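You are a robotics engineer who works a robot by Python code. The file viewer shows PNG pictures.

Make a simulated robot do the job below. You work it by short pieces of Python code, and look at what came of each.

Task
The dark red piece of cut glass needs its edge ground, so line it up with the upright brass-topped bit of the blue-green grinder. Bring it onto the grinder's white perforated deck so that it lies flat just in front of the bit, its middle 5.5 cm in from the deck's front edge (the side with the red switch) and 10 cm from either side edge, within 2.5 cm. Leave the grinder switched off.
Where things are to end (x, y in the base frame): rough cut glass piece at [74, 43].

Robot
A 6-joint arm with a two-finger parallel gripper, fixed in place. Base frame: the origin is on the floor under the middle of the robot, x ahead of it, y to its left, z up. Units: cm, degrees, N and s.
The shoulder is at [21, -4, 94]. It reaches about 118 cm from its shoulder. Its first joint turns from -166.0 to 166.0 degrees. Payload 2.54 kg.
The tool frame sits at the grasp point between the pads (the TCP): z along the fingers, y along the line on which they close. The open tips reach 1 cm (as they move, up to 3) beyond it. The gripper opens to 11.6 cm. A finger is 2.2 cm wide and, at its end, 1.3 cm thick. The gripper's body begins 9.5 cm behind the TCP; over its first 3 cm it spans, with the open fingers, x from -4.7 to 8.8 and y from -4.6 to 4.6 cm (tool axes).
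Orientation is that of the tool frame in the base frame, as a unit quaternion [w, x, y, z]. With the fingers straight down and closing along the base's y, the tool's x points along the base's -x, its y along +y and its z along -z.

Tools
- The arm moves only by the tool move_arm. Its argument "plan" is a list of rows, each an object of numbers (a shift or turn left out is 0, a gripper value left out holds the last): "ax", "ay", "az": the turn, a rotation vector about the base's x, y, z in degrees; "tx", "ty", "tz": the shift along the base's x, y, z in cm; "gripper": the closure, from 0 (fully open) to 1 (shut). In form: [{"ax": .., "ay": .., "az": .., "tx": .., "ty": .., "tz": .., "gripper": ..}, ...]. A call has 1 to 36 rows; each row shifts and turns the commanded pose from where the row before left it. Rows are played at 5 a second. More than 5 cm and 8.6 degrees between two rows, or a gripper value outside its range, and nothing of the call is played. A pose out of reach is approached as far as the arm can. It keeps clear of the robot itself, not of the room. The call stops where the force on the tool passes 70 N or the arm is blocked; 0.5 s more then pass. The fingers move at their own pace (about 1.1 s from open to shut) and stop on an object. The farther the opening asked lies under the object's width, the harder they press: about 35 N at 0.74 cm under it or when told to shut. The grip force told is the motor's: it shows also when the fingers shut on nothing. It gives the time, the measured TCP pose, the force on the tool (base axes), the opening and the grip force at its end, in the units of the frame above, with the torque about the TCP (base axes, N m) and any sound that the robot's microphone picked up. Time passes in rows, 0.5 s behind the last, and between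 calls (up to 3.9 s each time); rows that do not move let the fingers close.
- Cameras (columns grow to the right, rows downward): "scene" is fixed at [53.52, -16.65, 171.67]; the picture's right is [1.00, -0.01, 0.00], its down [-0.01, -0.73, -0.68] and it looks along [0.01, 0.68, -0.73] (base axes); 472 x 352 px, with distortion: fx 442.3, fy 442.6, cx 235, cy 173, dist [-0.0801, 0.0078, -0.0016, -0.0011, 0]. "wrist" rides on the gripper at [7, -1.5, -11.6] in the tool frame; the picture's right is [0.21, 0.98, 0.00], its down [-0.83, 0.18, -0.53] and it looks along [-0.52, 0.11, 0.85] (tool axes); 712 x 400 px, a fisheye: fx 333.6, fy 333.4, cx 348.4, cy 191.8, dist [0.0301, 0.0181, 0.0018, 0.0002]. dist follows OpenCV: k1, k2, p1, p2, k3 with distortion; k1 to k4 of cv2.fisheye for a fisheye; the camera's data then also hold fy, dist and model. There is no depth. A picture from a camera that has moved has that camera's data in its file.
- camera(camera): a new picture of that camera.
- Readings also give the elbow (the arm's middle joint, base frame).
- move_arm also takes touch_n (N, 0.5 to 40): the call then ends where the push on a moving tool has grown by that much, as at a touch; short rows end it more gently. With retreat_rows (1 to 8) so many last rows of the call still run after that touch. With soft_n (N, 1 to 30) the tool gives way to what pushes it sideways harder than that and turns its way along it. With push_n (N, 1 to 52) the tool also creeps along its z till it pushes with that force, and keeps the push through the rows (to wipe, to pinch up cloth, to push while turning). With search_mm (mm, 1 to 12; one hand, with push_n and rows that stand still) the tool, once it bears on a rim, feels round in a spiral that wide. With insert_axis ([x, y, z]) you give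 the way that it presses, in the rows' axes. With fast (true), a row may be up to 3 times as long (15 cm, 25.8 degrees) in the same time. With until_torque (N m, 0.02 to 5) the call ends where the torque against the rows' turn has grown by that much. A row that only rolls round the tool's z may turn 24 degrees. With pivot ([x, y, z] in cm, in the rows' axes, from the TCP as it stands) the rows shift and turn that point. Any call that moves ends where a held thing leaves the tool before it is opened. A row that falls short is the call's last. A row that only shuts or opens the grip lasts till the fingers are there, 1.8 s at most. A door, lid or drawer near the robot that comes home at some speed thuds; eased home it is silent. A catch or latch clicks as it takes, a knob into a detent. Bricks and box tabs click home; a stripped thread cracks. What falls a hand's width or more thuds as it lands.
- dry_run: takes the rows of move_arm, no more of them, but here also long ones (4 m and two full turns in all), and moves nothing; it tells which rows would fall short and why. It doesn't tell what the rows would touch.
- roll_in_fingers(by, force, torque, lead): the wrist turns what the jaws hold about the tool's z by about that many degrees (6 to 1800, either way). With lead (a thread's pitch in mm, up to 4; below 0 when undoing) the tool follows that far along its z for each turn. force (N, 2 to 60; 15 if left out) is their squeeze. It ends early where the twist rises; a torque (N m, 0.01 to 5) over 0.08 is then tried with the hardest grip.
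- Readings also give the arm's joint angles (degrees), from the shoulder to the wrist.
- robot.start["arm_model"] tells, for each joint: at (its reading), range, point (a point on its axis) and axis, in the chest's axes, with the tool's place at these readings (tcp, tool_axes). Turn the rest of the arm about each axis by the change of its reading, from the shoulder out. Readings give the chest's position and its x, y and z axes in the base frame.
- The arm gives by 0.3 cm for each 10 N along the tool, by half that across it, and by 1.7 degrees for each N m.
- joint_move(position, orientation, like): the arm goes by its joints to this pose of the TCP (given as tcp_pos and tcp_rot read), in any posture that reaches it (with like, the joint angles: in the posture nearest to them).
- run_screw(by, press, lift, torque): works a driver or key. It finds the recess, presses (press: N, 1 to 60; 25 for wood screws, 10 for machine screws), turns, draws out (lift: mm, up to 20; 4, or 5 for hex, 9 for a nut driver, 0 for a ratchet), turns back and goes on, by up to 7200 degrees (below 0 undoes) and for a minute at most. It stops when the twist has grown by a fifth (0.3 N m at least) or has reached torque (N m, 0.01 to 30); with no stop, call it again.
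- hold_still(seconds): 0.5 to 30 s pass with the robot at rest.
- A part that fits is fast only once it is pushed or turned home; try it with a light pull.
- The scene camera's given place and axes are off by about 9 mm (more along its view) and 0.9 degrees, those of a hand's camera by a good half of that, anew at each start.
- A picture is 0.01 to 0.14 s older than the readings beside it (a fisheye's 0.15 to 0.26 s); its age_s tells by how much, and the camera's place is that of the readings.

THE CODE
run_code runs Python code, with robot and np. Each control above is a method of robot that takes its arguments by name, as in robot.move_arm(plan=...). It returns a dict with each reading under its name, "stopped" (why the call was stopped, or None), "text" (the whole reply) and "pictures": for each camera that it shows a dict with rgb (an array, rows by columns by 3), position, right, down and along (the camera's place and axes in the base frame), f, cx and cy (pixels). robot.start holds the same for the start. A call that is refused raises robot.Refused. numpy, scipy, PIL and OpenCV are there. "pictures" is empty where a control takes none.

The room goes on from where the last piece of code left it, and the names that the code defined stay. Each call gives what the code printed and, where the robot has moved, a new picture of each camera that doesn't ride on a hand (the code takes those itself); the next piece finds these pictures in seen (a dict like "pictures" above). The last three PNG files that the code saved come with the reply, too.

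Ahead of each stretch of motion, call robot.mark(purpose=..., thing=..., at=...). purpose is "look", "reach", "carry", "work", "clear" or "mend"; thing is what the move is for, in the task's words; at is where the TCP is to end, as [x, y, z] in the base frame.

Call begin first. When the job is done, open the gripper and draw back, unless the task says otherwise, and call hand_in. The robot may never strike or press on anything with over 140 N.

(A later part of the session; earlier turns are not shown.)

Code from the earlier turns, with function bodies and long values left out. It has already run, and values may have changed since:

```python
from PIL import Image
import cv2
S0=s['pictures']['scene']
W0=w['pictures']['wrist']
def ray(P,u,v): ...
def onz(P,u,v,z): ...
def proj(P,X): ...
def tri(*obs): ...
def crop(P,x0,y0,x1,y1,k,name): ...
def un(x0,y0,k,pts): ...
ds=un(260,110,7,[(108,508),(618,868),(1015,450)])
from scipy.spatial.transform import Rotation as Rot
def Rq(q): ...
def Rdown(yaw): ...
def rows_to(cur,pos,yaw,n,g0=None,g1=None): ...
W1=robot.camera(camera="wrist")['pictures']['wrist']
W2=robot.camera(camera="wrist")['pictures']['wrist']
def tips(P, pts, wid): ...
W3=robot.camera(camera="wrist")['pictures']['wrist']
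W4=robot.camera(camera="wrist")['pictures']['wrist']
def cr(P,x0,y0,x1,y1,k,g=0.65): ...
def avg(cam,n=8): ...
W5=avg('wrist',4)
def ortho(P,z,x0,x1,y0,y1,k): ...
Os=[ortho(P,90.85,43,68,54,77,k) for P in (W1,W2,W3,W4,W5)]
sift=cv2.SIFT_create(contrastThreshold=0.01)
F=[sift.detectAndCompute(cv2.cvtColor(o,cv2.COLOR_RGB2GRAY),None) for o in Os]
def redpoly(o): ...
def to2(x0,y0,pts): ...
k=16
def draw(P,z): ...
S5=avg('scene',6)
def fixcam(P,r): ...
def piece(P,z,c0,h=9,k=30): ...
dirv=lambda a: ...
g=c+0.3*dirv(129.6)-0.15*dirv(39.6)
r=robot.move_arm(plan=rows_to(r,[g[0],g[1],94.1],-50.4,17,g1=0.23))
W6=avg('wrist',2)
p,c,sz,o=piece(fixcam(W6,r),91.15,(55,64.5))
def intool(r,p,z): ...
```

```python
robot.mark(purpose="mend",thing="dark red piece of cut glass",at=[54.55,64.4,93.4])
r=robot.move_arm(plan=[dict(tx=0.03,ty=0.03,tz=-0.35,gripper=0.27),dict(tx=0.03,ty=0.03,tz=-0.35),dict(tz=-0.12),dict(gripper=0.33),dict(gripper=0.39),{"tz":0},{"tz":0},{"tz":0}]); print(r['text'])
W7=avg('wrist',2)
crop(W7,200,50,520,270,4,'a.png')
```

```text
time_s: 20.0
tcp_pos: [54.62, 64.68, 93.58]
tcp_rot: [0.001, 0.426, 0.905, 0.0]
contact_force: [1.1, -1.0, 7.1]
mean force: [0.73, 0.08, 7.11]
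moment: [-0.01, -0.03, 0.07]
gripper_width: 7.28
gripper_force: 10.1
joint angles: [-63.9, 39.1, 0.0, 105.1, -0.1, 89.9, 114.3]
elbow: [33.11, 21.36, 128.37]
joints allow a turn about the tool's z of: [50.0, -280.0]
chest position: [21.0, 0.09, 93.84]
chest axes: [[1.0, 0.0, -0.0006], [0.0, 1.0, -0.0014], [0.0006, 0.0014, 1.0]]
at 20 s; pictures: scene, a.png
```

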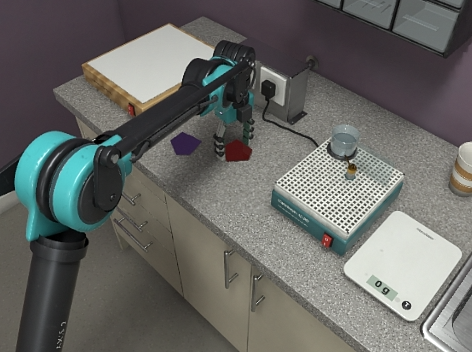

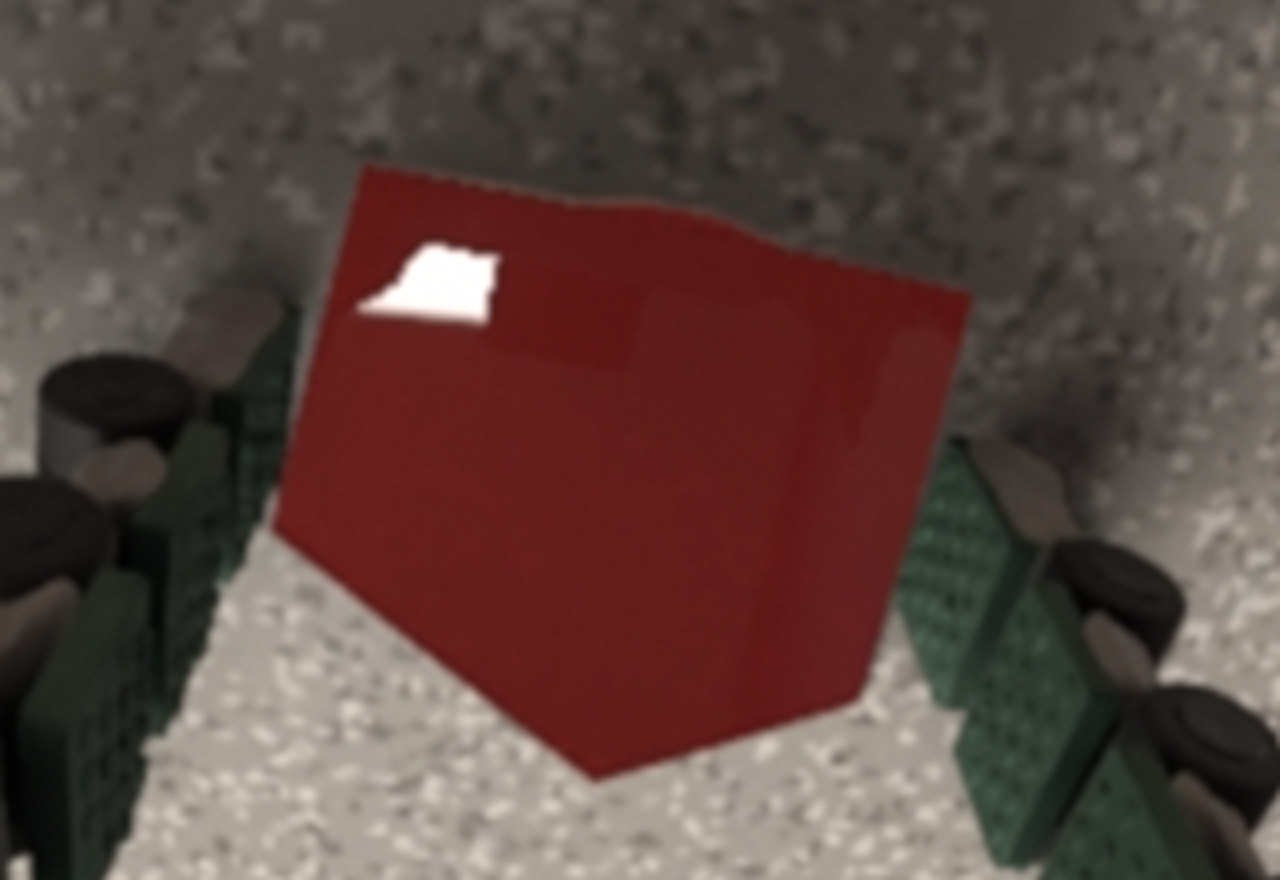

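```python
robot.mark(purpose="work",thing="dark red piece of cut glass",at=[45.3,51.8,93.55])
plan=rows_to(r,[45.3,51.8,r['tcp_pos'][2]],45,24)
r=robot.move_arm(plan=plan,push_n=4); print(r['text'])
W8=avg('wrist',2)
Image.fromarray(W8['rgb']).resize((1424,800),Image.LANCZOS).save('w.png')
p,c,sz,o=piece(fixcam(W8,r),91.15,r['tcp_pos'][:2]);print(p,c,sz)
print(intool(r,p,91.15),intool(r,c,91.15))
```

```text
time_s: 25.3
tcp_pos: [45.25, 51.72, 93.61]
tcp_rot: [0.0, -0.382, 0.924, 0.0]
contact_force: [-0.2, 2.2, 3.1]
moment: [0.03, 0.04, -0.07]
gripper_width: 7.28
gripper_force: 9.3
joint angles: [-66.5, 20.0, 0.0, 116.4, 0.0, 89.9, 21.5]
elbow: [27.35, 9.53, 136.09]
joints allow a turn about the tool's z of: [150.0, -190.0]
chest position: [20.99, 0.07, 93.84]
chest axes: [[1.0, 0.0, -0.0006], [0.0, 1.0, -0.0012], [0.0006, 0.0012, 1.0]]
[[44.38 56.62]
 [40.62 52.12]
 [45.48 47.32]
 [49.22 50.45]
 [48.08 55.85]] [45.33 52.22] 7.053407372012165
[[-2.85  4.08  2.46]
 [ 3.    3.56  2.46]
 [ 2.94 -3.28  2.46]
 [-1.91 -3.7   2.46]
 [-4.92  0.93  2.46]] [[-0.41  0.3   2.46]]
at 25 s; pictures: scene, w.png
```

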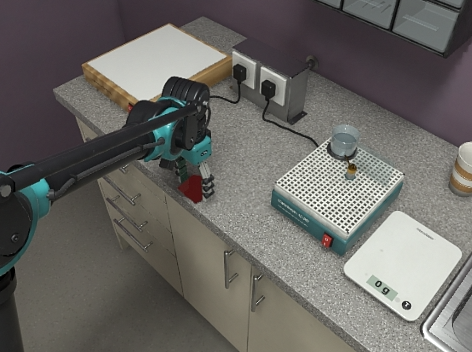

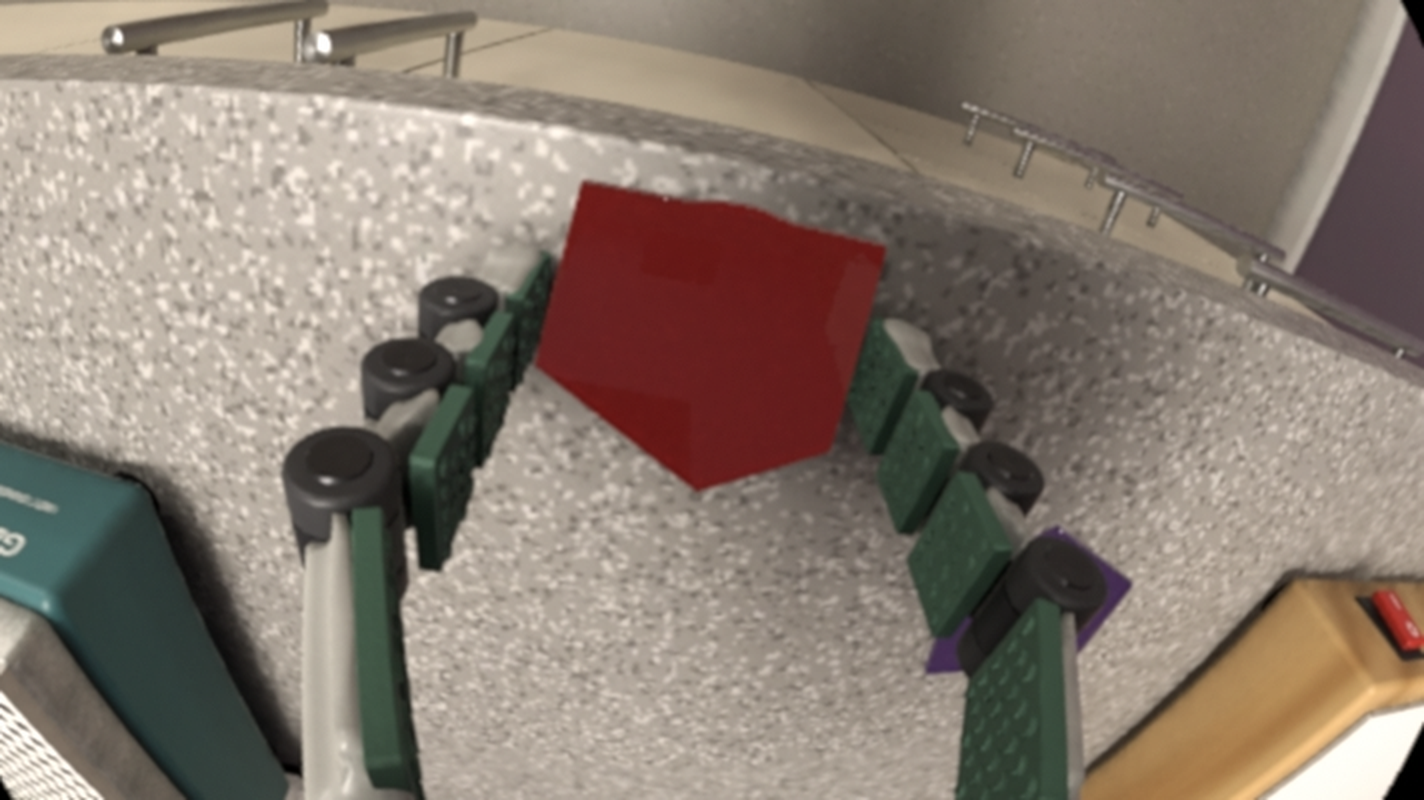

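```python
def ortho_tool(P,r,z,hx=7,hy=10,k=60):
    R=Rq(r['tcp_rot']);T=np.array(r['tcp_pos']);ex=R.apply([1,0,0]);ey=R.apply([0,1,0])
    ys=np.arange(-hy,hy,1/k);xs=np.arange(hx,-hx,-1/k);Y,X=np.meshgrid(ys,xs)
    Pw=T+X.reshape(-1,1)*ex+Y.reshape(-1,1)*ey;Pw[:,2]=z
    p=proj(fixcam(P,r),Pw).astype(np.float32)
    o=cv2.remap(P['rgb'],p[:,0].reshape(X.shape),p[:,1].reshape(X.shape),cv2.INTER_CUBIC)
    for x in range(-hx+1,hx):
        cv2.putText(o,str(x),(2,int((hx-x)*k)+5),0,.5,(255,255,0),1)
        for y in range(-hy+1,hy): cv2.circle(o,(int((y+hy)*k),int((hx-x)*k)),2 if x and y else 3,(0,255,255),-1)
    return o
Image.fromarray(ortho_tool(W8,r,90.85)).save('a.png')
Q=fixcam(W8,r)
for u,v in un(0,0,2,[(100,82),(300,95),(500,119),(700,151),(1300,335)]):
    X=onz(Q,u,v,90.85);print(X,X[0]+X[1],intool(r,X[:2],90.85))
```

```text
[54.22 37.18 90.85] 91.39888984077135 [[  3.92 -16.64   2.76]]
[49.69 41.68 90.85] 91.37532905232777 [[  3.94 -10.24   2.76]]
[46.21 45.15 90.85] 91.35375984628851 [[ 3.96 -5.33  2.76]]
[43.04 48.17 90.85] 91.21297517396678 [[ 4.07 -0.95  2.76]]
[29.27 61.77 90.85] 91.03554312330543 [[ 4.22 18.4   2.76]]
at 25 s; pictures: a.png
```

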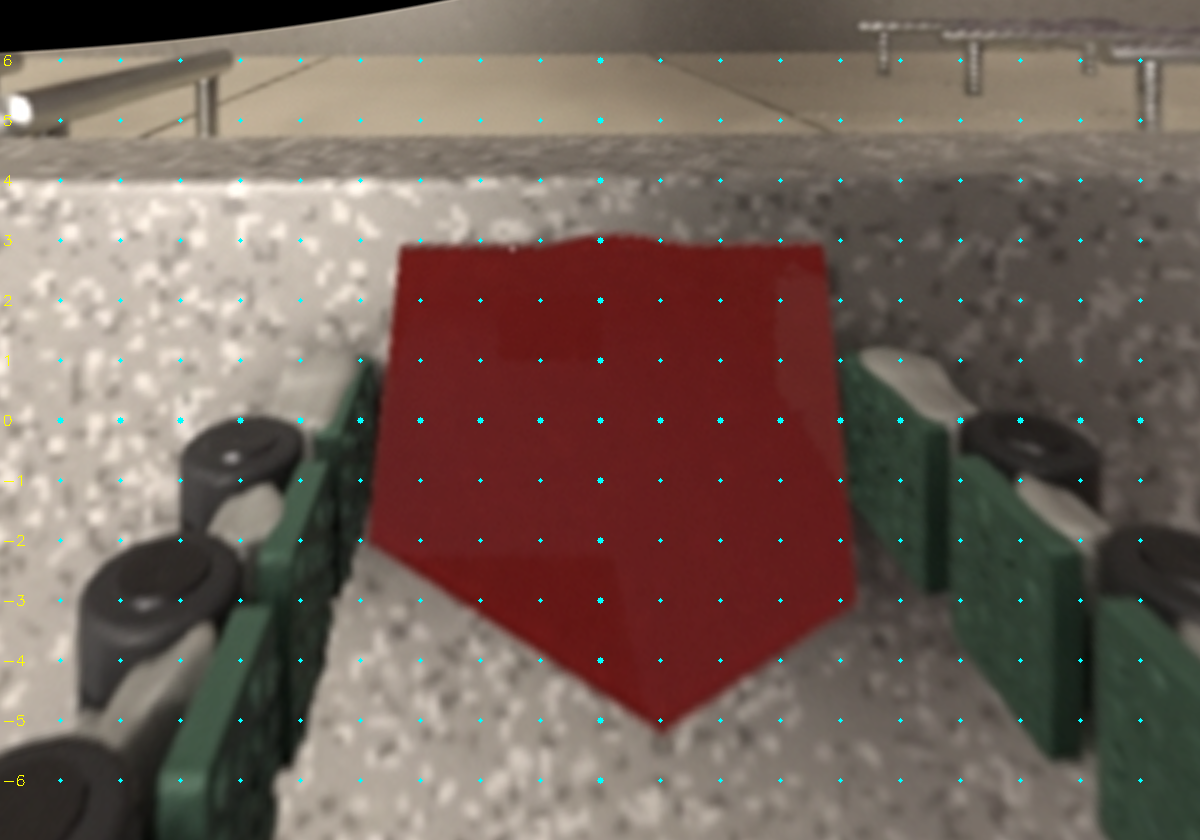

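```python
m=dirv(225);T=np.array(r['tcp_pos']);t=[*(T[:2]+3.45*m),T[2]]
robot.mark(purpose="work",thing="dark red piece of cut glass",at=[float(x) for x in t])
r=robot.move_arm(plan=rows_to(r,t,45,8),push_n=3); print(r['text'])
W9=avg('wrist',2)
Image.fromarray(ortho_tool(W9,r,90.85)).save('a.png')
p,c,sz,o=piece(fixcam(W9,r),91.15,r['tcp_pos'][:2]);print(p,c,sz)
print(intool(r,p,91.15),intool(r,c,91.15))
```

```text
time_s: 27.2
tcp_pos: [42.77, 49.3, 93.63]
tcp_rot: [0.001, -0.381, 0.924, 0.001]
contact_force: [0.0, 0.6, 2.8]
moment: [0.04, 0.0, -0.05]
gripper_width: 7.28
gripper_force: 9.8
joint angles: [-67.7, 16.3, 0.0, 117.9, -0.1, 89.8, 22.8]
elbow: [25.48, 7.63, 136.88]
joints allow a turn about the tool's z of: [150.0, -190.0]
chest position: [21.17, 0.12, 93.96]
chest axes: [[1.0, 0.0, -0.0006], [0.0, 1.0, -0.0011], [0.0006, 0.0011, 1.0]]
[[42.07 54.  ]
 [38.37 49.47]
 [43.27 44.7 ]
 [46.97 47.83]
 [45.84 53.23]] [43.08 49.61] 7.067177654481314
[[-2.81  3.82  2.49]
 [ 3.01  3.22  2.48]
 [ 2.89 -3.62  2.47]
 [-1.94 -4.    2.48]
 [-4.94  0.63  2.49]] [[-0.43 -0.    2.48]]
at 27 s; pictures: scene, a.png
```

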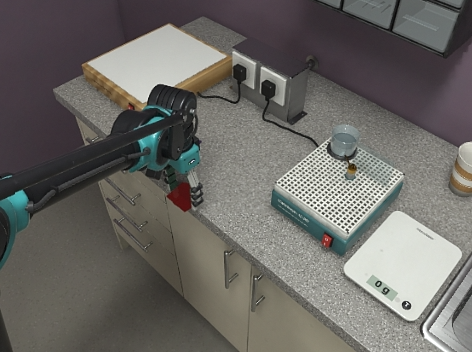

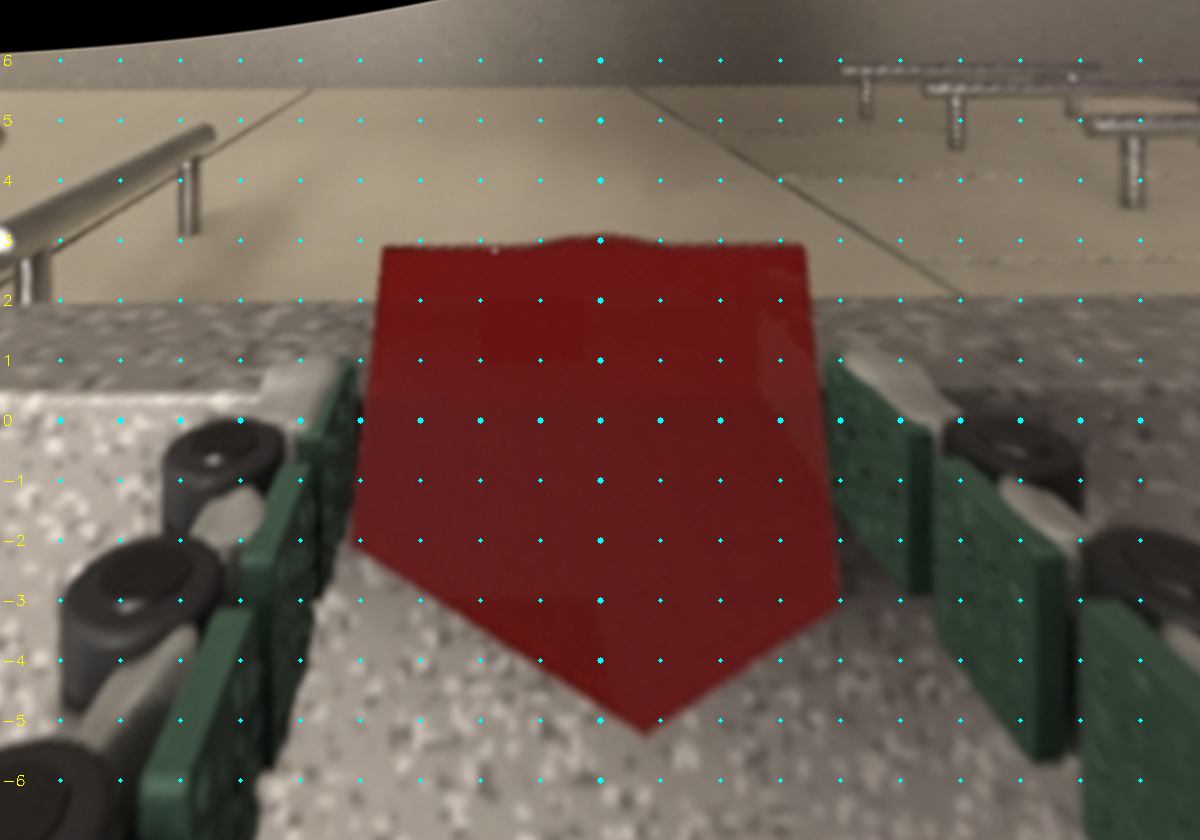

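```python
T=np.array(r['tcp_pos']);t=[*(T[:2]+1.9*m),93.05]
robot.mark(purpose="reach",thing="dark red piece of cut glass",at=[float(x) for x in t])
plan=[dict(gripper=0.34),dict(gripper=0.29),{"tz":0}]
for s,z in ((0.2,0),(0.55,0),(0.7,0),(0.4,-0.1),(0.05,-0.25),(0,-0.2)):
    plan.append(dict(tx=float(s*m[0]),ty=float(s*m[1]),tz=z))
r=robot.move_arm(plan=plan,touch_n=6); print(r['text'])
W10=avg('wrist',2)
Image.fromarray(ortho_tool(W10,r,90.85)).save('a.png')
crop(avg('scene',4),145,150,225,225,12,'b.png')
```

```text
time_s: 30.4
tcp_pos: [41.55, 47.86, 92.89]
tcp_rot: [0.0, -0.381, 0.924, 0.0]
contact_force: [0.1, 0.5, -0.5]
moment: [0.01, 0.04, -0.02]
gripper_width: 8.19
gripper_force: 0.0
joint angles: [-68.5, 14.8, 0.0, 119.6, 0.0, 90.0, 23.5]
elbow: [25.02, 6.39, 137.18]
joints allow a turn about the tool's z of: [140.0, -190.0]
chest position: [21.18, 0.12, 93.96]
chest axes: [[1.0, 0.0, -0.0006], [0.0, 1.0, -0.0011], [0.0006, 0.0011, 1.0]]
at 30 s; pictures: scene, a.png, b.png
```

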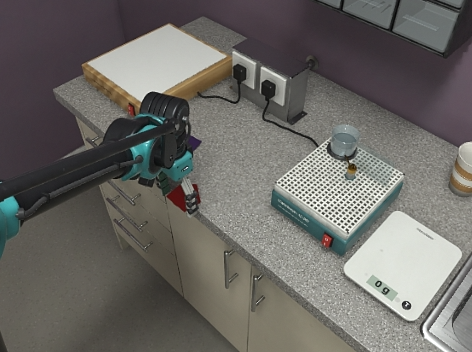

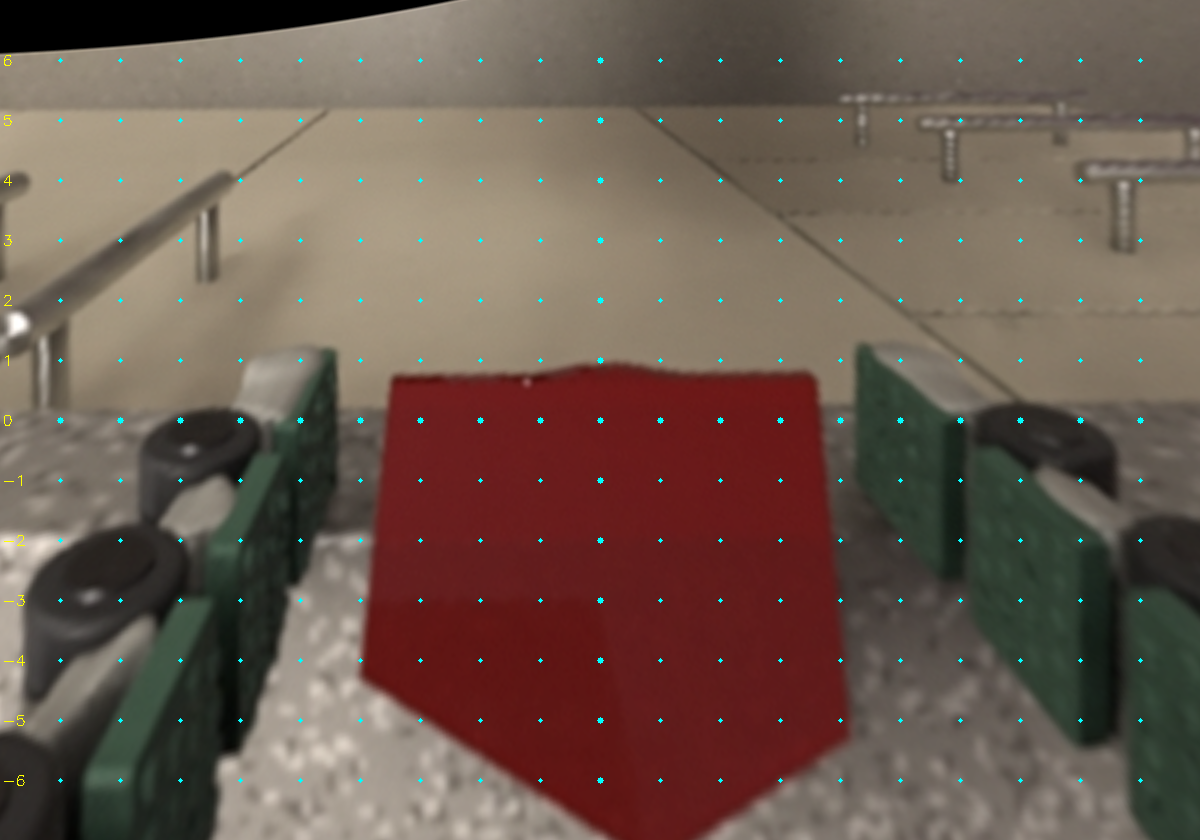

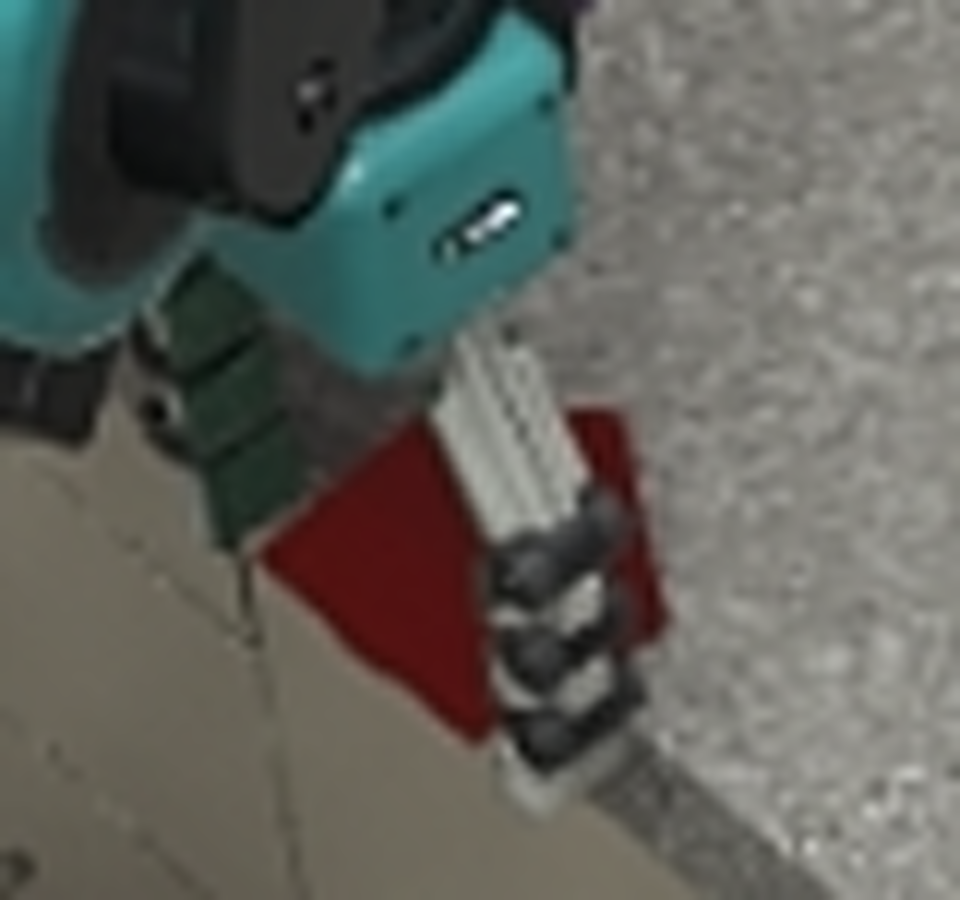

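```python
T=np.array(r['tcp_pos'])
robot.mark(purpose="reach",thing="dark red piece of cut glass",at=[41.65,47.96,93.05])
r=robot.move_arm(plan=[dict(tx=0.05,ty=0.05,tz=0.08,gripper=0.34),dict(tx=0.05,ty=0.05,tz=0.07,gripper=0.38),dict(gripper=0.42),dict(gripper=0.465),{"tz":0},{"tz":0}]); print(r['text'])
W11=avg('wrist',2);r11=r
crop(W11,200,80,520,300,4,'a.png')
p,c,sz,o=piece(fixcam(W11,r),91.15,r['tcp_pos'][:2]);print(p,c,sz)
print(intool(r,p,91.15),intool(r,c,91.15))
```

```text
time_s: 32.9
tcp_pos: [41.64, 48.06, 93.17]
tcp_rot: [-0.002, -0.383, 0.924, -0.002]
contact_force: [-0.8, -0.3, 3.5]
mean force: [-0.22, -0.18, 1.81]
moment: [0.01, -0.03, -0.03]
gripper_width: 6.87
gripper_force: 20.7
joint angles: [-68.4, 14.9, 0.0, 119.1, -0.1, 90.2, 23.5]
elbow: [25.28, 6.64, 136.8]
joints allow a turn about the tool's z of: [140.0, -190.0]
chest position: [21.17, 0.1, 93.96]
chest axes: [[1.0, 0.0, -0.0005], [0.0, 1.0, -0.0009], [0.0005, 0.0009, 1.0]]
[[42.31 53.96]
 [38.61 49.46]
 [43.47 44.69]
 [47.17 47.96]
 [46.01 53.26]] [43.3  49.58] 7.054155591643206
[[-4.66  3.7   1.99]
 [ 1.14  3.14  2.02]
 [ 1.08 -3.67  2.03]
 [-3.85 -3.98  2.01]
 [-6.78  0.59  1.98]] [[-2.25 -0.1   2.01]]
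at 33 s; pictures: scene, a.png
```

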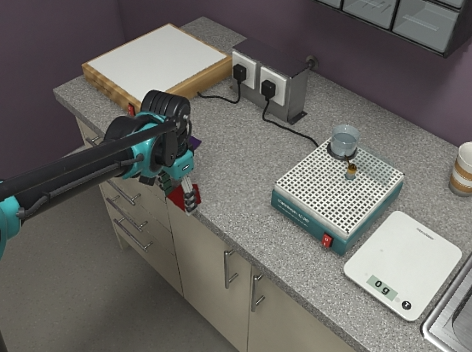

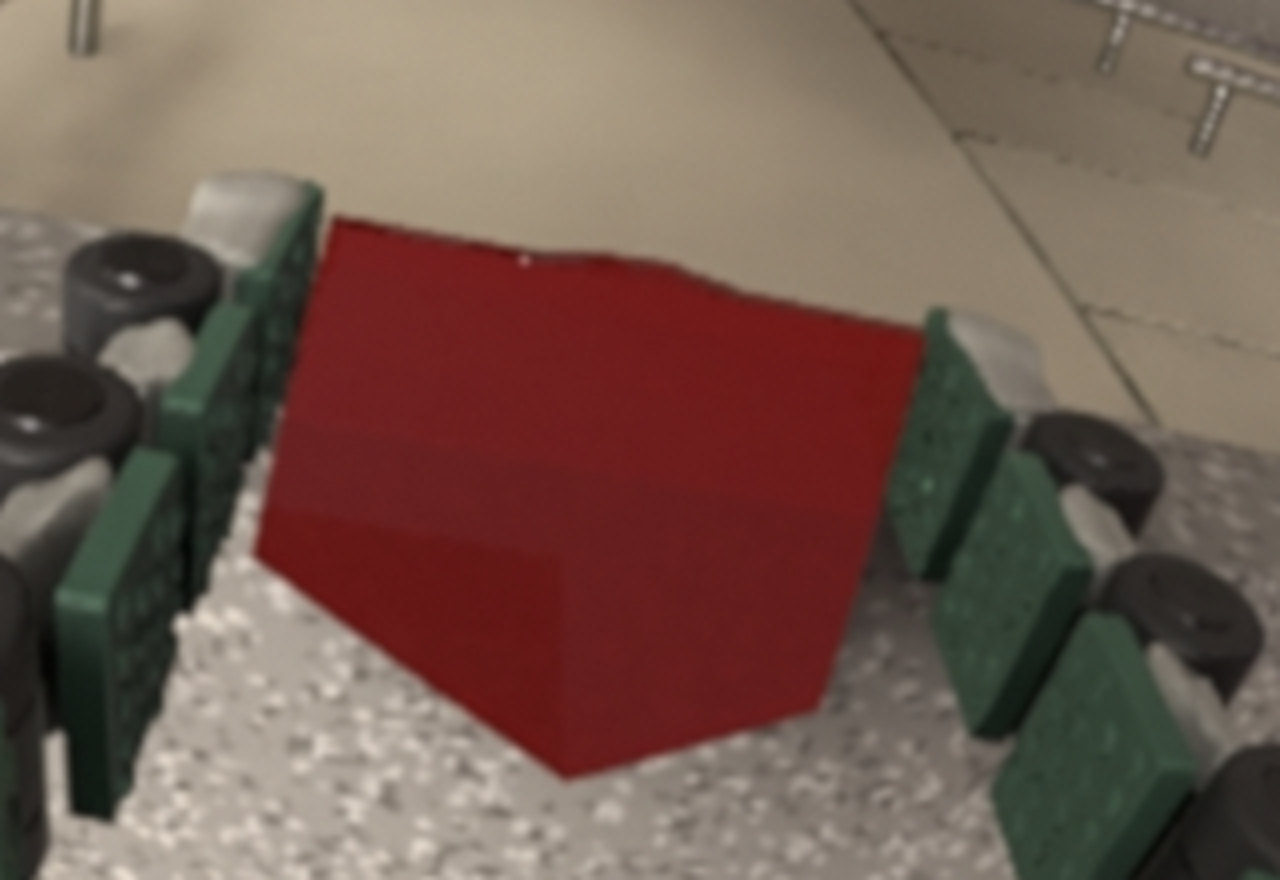

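```python
robot.mark(purpose="carry",thing="dark red piece of cut glass",at=[44.6,48.3,95.5])
plan=[dict(tz=0.15),dict(tz=0.4),dict(tz=0.55),dict(tx=0.4,ty=0.05,tz=0.5),dict(tx=0.9,ty=0.1,tz=0.35),dict(tx=1.0,ty=0.05,tz=0.2),dict(tx=0.55,tz=0.1),dict(tx=0.15,tz=0.05)]
r=robot.move_arm(plan=plan); print(r['text'])
W12=avg('wrist',2)
crop(W12,200,80,520,300,4,'a.png')
def pix(P): 
    p,c,a=redpoly(cv2.resize(P['rgb'][60:320,200:520],None,fx=4,fy=4,interpolation=cv2.INTER_CUBIC));return (p/4).ravel(),c/4,np.sqrt(a)/4
print(pix(W11));print(pix(W12))
```

```text
time_s: 34.9
tcp_pos: [44.54, 48.15, 95.35]
tcp_rot: [-0.003, -0.383, 0.924, -0.002]
contact_force: [-0.8, -0.3, 0.3]
moment: [-0.02, 0.05, 0.02]
gripper_width: 6.87
gripper_force: 21.5
joint angles: [-65.6, 15.1, 0.0, 115.3, 0.0, 90.2, 20.7]
elbow: [25.65, 6.66, 137.02]
joints allow a turn about the tool's z of: [150.0, -190.0]
chest position: [21.18, 0.12, 93.96]
chest axes: [[1.0, 0.0, -0.0006], [0.0, 1.0, -0.0011], [0.0006, 0.0011, 1.0]]
(array([ 83.75,  74.5 ,  64.5 , 160.25, 140.75, 214.75, 204.  , 197.25,
       230.  , 110.  , 229.25, 102.5 , 185.5 ,  93.5 , 165.75,  85.5 ,
       135.75,  84.  ]), array([145.43, 141.55]), np.float64(128.88827526194925))
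(array([ 83.  ,  75.5 ,  64.25, 160.  , 140.5 , 214.5 , 203.75, 197.25,
       230.25, 104.  , 164.25,  85.5 ]), array([145.33, 141.73]), np.float64(128.5797417947322))
at 35 s; pictures: scene, a.png
```

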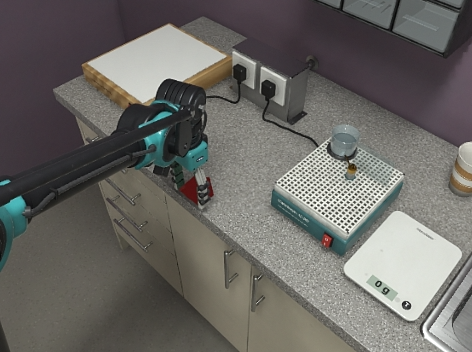

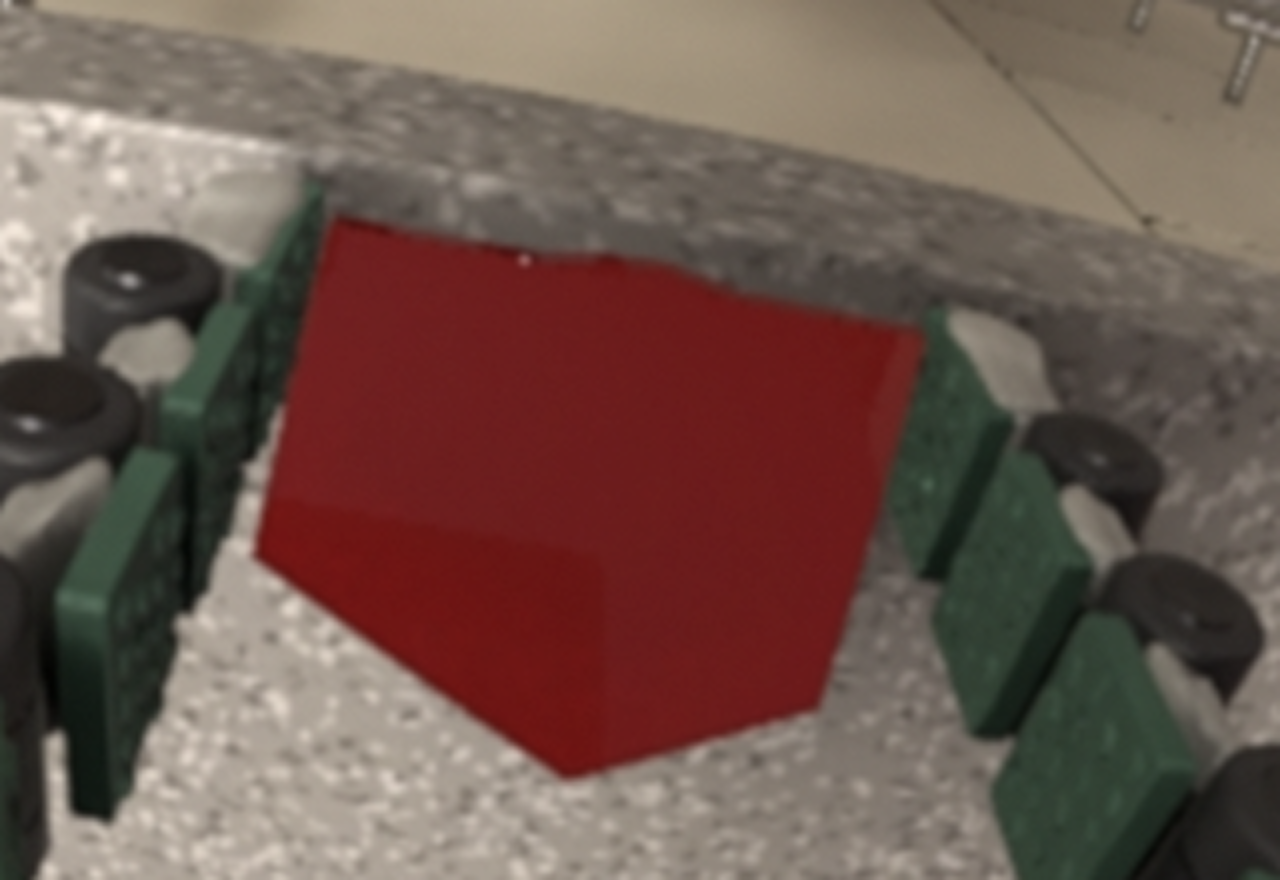

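```python
print('deck back-left corner',tri((W1,*un(0,0,2,[(184,626)])[0]),(W2,*un(0,0,2,[(108,781)])[0]),(W5,*un(0,0,2,[(124,736)])[0])))
def bez(cur,P1,P2,P3,n):
    P=np.array([cur['tcp_pos'],P1,P2,P3],float);t=np.linspace(0,1,400)[:,None]
    C=(1-t)**3*P[0]+3*t*(1-t)**2*P[1]+3*t*t*(1-t)*P[2]+t**3*P[3]
    L=np.r_[0,np.cumsum(np.linalg.norm(np.diff(C,axis=0),axis=1))];u=np.linspace(0,1,n+1);s=(3*u**2-2*u**3)*L[-1]
    Q=np.stack([np.interp(s,L,C[:,i]) for i in range(3)],1)
    return [dict(tx=float(a),ty=float(b),tz=float(c)) for a,b,c in np.diff(Q,axis=0)]
robot.mark(purpose="carry",thing="dark red piece of cut glass",at=[72.3,41.3,105.0])
r=robot.move_arm(plan=bez(r,[48,47.6,107.5],[54,46,106.5],[72.3,41.3,105.0],20)); print(r['text'])
W13=avg('wrist',2);r13=r
Image.fromarray(W13['rgb']).resize((1424,800),Image.LANCZOS).save('w.png')
print(pix(W13))
```

```text
deck back-left corner (array([79.52, 61.78, 99.97]), [0.05, 0.11, 0.15])
time_s: 39.7
tcp_pos: [72.37, 41.46, 104.97]
tcp_rot: [-0.002, -0.383, 0.924, -0.002]
contact_force: [0.7, 0.5, -0.1]
moment: [-0.03, 0.01, 0.01]
gripper_width: 6.87
gripper_force: 21.1
joint angles: [-41.5, 25.6, 0.0, 96.5, -0.1, 90.2, -3.4]
elbow: [35.39, 8.66, 134.06]
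joints allow a turn about the tool's z of: [170.0, -160.0]
chest position: [21.2, 0.11, 93.95]
chest axes: [[1.0, 0.0, -0.0008], [0.0, 1.0, -0.001], [0.0008, 0.001, 1.0]]
(array([ 83.25,  75.5 ,  63.75, 159.75, 141.25, 215.25, 204.25, 197.  ,
       230.  , 103.75, 156.75,  84.5 ]), array([145.47, 141.76]), np.float64(128.48747507052974))
at 40 s; pictures: scene, w.png
```

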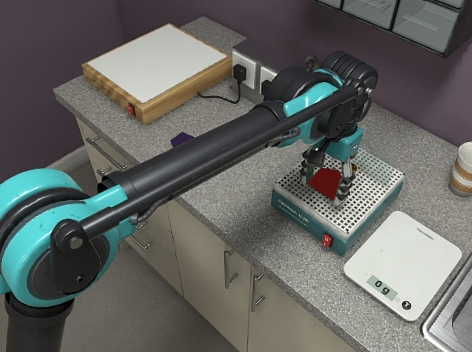

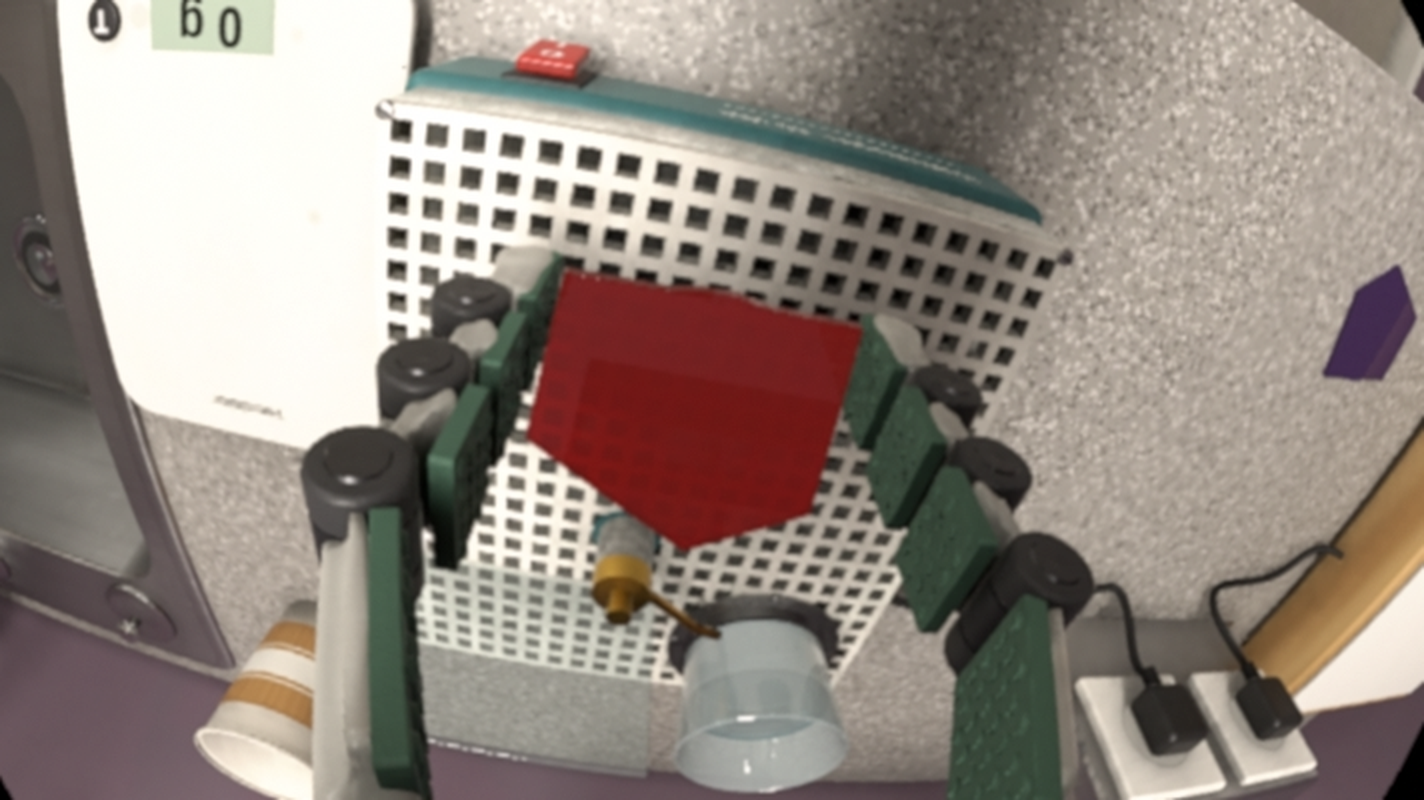

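```python
Q=fixcam(W13,r)
cs=un(0,0,2,[(385,109),(1066,257),(626,531)])
print(tri((Q,*cs[0]),(fixcam(W0,robot.start),433,330)),tri((Q,*cs[0]),(S0,*ds[1])),tri((Q,*cs[1]),(S0,*ds[0])))
for z in (98.5,99,99.5,100):
    a,b,bit=[onz(Q,*x,z) for x in cs];e=(b-a)/np.linalg.norm(b-a);n=np.array([e[1],-e[0],0])
    print(z,a,b,round(np.linalg.norm(b-a),2),'target',(a+b)/2+5.5*n,'bit',bit,round((bit-a)@e,2),round((bit-a)@n,2),np.degrees(np.arctan2(n[1],n[0])).round(1))
print('piece middle',np.array(r['tcp_pos'])+Rq(r['tcp_rot']).apply([-2.25,0.05,2]))
Image.fromarray(ortho_tool(W13,r,99.5,hx=14,hy=14,k=40)).save('a.png')
```

```text
(array([ 76.39,  32.56, 100.04]), [0.11, 0.11]) (array([ 76.1 ,  32.58, 100.72]), [0.06, 0.06]) (array([ 62.87,  46.12, 100.24]), [0.33, 0.33])
98.5 [77.21 32.23 98.5 ] [62.46 46.88 98.5 ] 20.79 target [73.71 43.46 98.5 ] bit [80.57 48.68 98.5 ] 9.21 14.04 45.2
99 [76.98 32.31 99.  ] [62.63 46.56 99.  ] 20.21 target [73.68 43.34 99.  ] bit [80.24 48.31 99.  ] 8.95 13.65 45.2
99.5 [76.74 32.39 99.5 ] [62.8  46.23 99.5 ] 19.64 target [73.65 43.22 99.5 ] bit [79.91 47.93 99.5 ] 8.7 13.26 45.2
100 [ 76.5   32.47 100.  ] [ 62.97  45.91 100.  ] 19.06 target [ 73.61  43.09 100.  ] bit [ 79.58  47.56 100.  ] 8.44 12.87 45.2
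piece middle [ 73.92  43.08 102.96]
at 40 s; pictures: a.png
```

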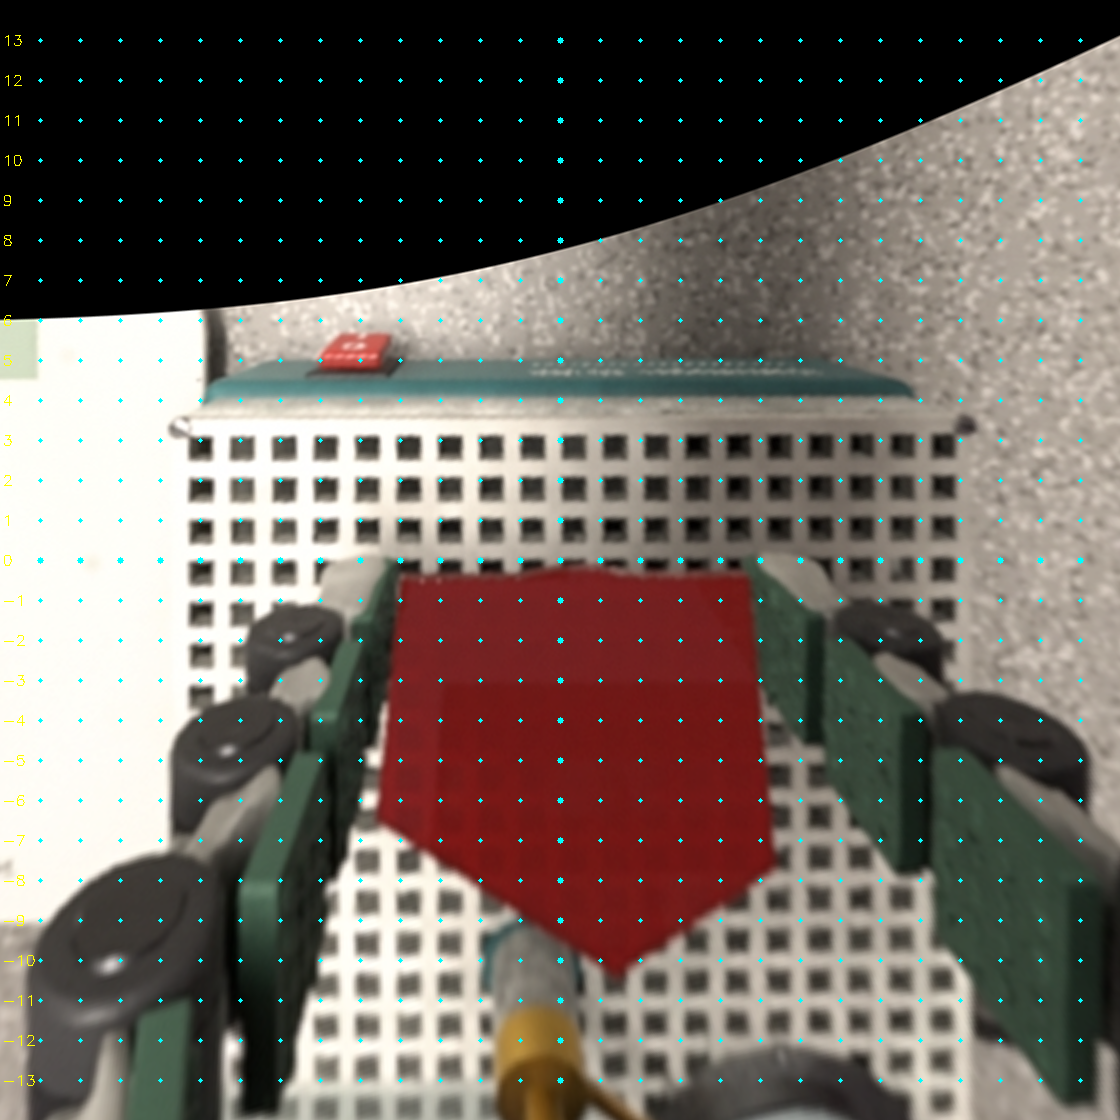

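```python
robot.mark(purpose="carry",thing="dark red piece of cut glass",at=[72.15,41.25,102.7])
plan=[dict(tx=-0.05,ty=-0.05,tz=-0.3),dict(tx=-0.08,ty=-0.08,tz=-0.48),dict(tx=-0.07,ty=-0.07,tz=-0.45),dict(tz=-0.3)]+[dict(tz=-0.13)]*16
r=robot.move_arm(plan=plan,touch_n=3); print(r['text'])
W14=avg('wrist',2)
Image.fromarray(W14['rgb']).resize((1424,800),Image.LANCZOS).save('w.png')
print(pix(W14))
```

```text
time_s: 43.3
tcp_pos: [72.14, 41.17, 102.31]
tcp_rot: [-0.003, -0.383, 0.924, -0.002]
contact_force: [-0.1, -1.0, 0.3]
moment: [0.03, 0.04, -0.02]
gripper_width: 6.87
gripper_force: 21.6
joint angles: [-41.5, 25.8, 0.0, 100.4, -0.1, 90.2, -3.4]
elbow: [35.64, 8.95, 133.85]
joints allow a turn about the tool's z of: [170.0, -160.0]
chest position: [21.2, 0.11, 93.95]
chest axes: [[1.0, 0.0, -0.0008], [0.0, 1.0, -0.001], [0.0008, 0.001, 1.0]]
stopped in row 15: the force on the tool changed by as much as was asked; the commanded pose now lies on the row's line, as far along as the tool got
(array([ 82.75,  77.  ,  63.75, 154.25,  68.75, 164.25, 141.75, 214.75,
       204.75, 196.25, 229.  , 103.25, 162.25,  85.5 ]), array([145.32, 141.98]), np.float64(128.23416081528353))
at 43 s; pictures: scene, w.png
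```

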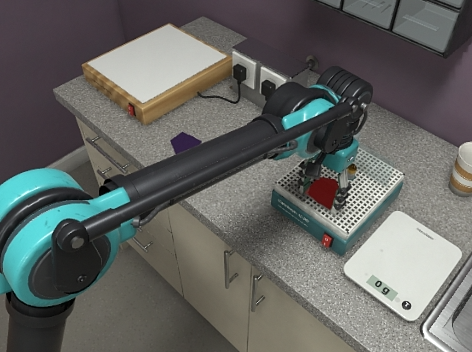

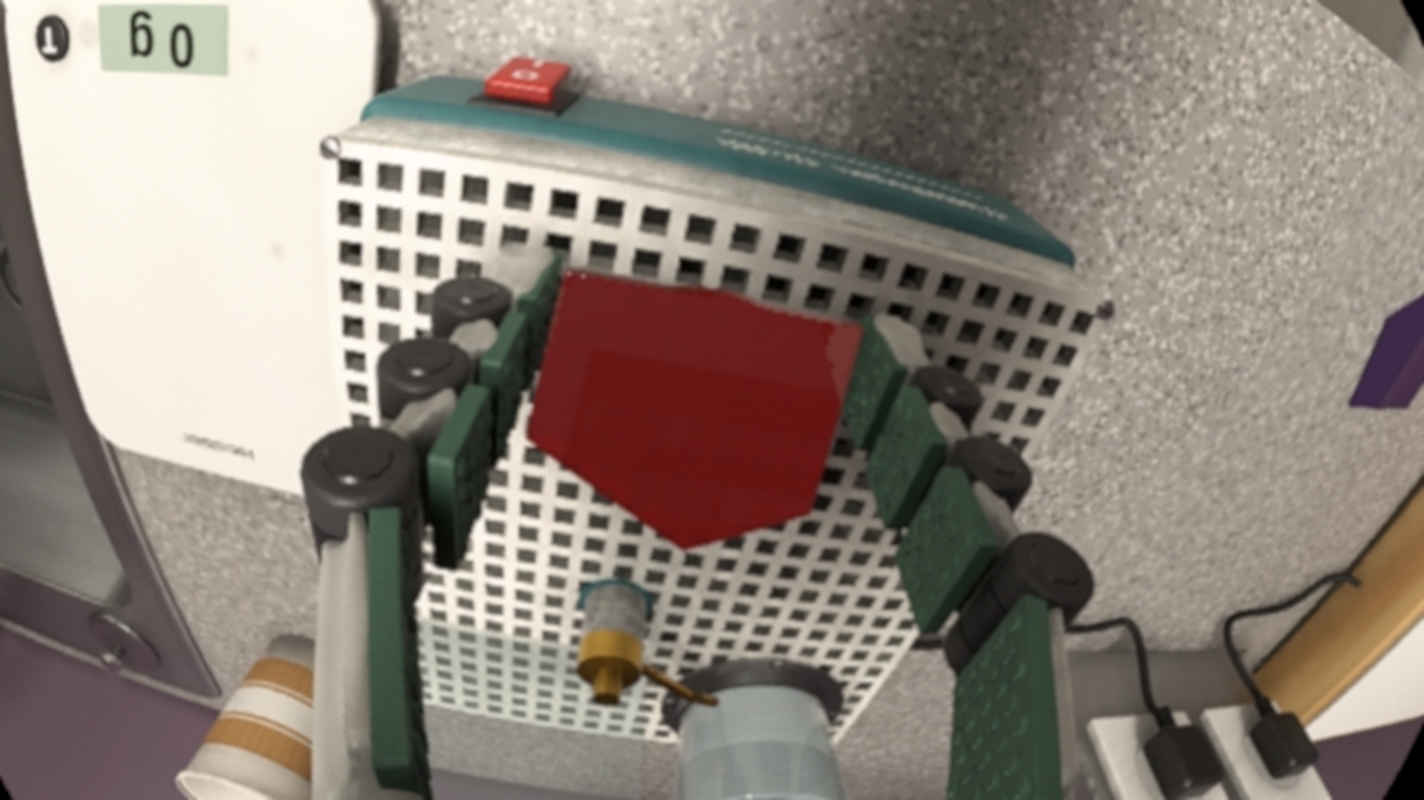

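```python
robot.mark(purpose="clear",thing="dark red piece of cut glass",at=[70.5,39.5,117.0])
plan=[dict(gripper=g) for g in (0.435,0.405,0.375,0.34,0.29,0.22)]+[{"tz":0}]
up=bez(r,[72.14,41.17,108],[72,41,112],[70.5,39.5,117.0],10)
up[1]['gripper']=0.0
r=robot.move_arm(plan=plan+up); print(r['text'])
W15=avg('wrist',2);S15=avg('scene',4)
Image.fromarray(W15['rgb']).resize((1424,800),Image.LANCZOS).save('w.png')
Image.fromarray(np.hstack([cr(S0,260,110,420,270,5,1),cr(S15,260,110,420,270,5,1)])).save('b.png')
Image.fromarray(ortho_tool(W15,r,99.6,hx=16,hy=14,k=36)).save('a.png')
p,c,sz,o=piece(fixcam(W15,r),99.85,(74,43));print(p,c,sz)
```

```text
time_s: 48.2
tcp_pos: [70.68, 39.43, 117.02]
tcp_rot: [0.001, -0.382, 0.924, -0.002]
contact_force: [0.7, -0.2, 0.0]
moment: [0.02, 0.0, 0.04]
gripper_width: 11.61
gripper_force: 0.1
joint angles: [-41.3, 22.1, 0.0, 80.6, -0.2, 89.9, -3.6]
elbow: [33.59, 7.44, 134.94]
joints allow a turn about the tool's z of: [170.0, -160.0]
chest position: [21.2, 0.1, 93.95]
chest axes: [[1.0, 0.0, -0.0008], [0.0, 1.0, -0.0009], [0.0008, 0.0009, 1.0]]
[[72.8  46.63]
 [69.23 42.3 ]
 [73.9  37.8 ]
 [77.43 40.83]
 [76.37 45.87]] [73.71 42.46] 6.755697184187909
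at 48 s; pictures: scene, w.png, b.png, a.png
```

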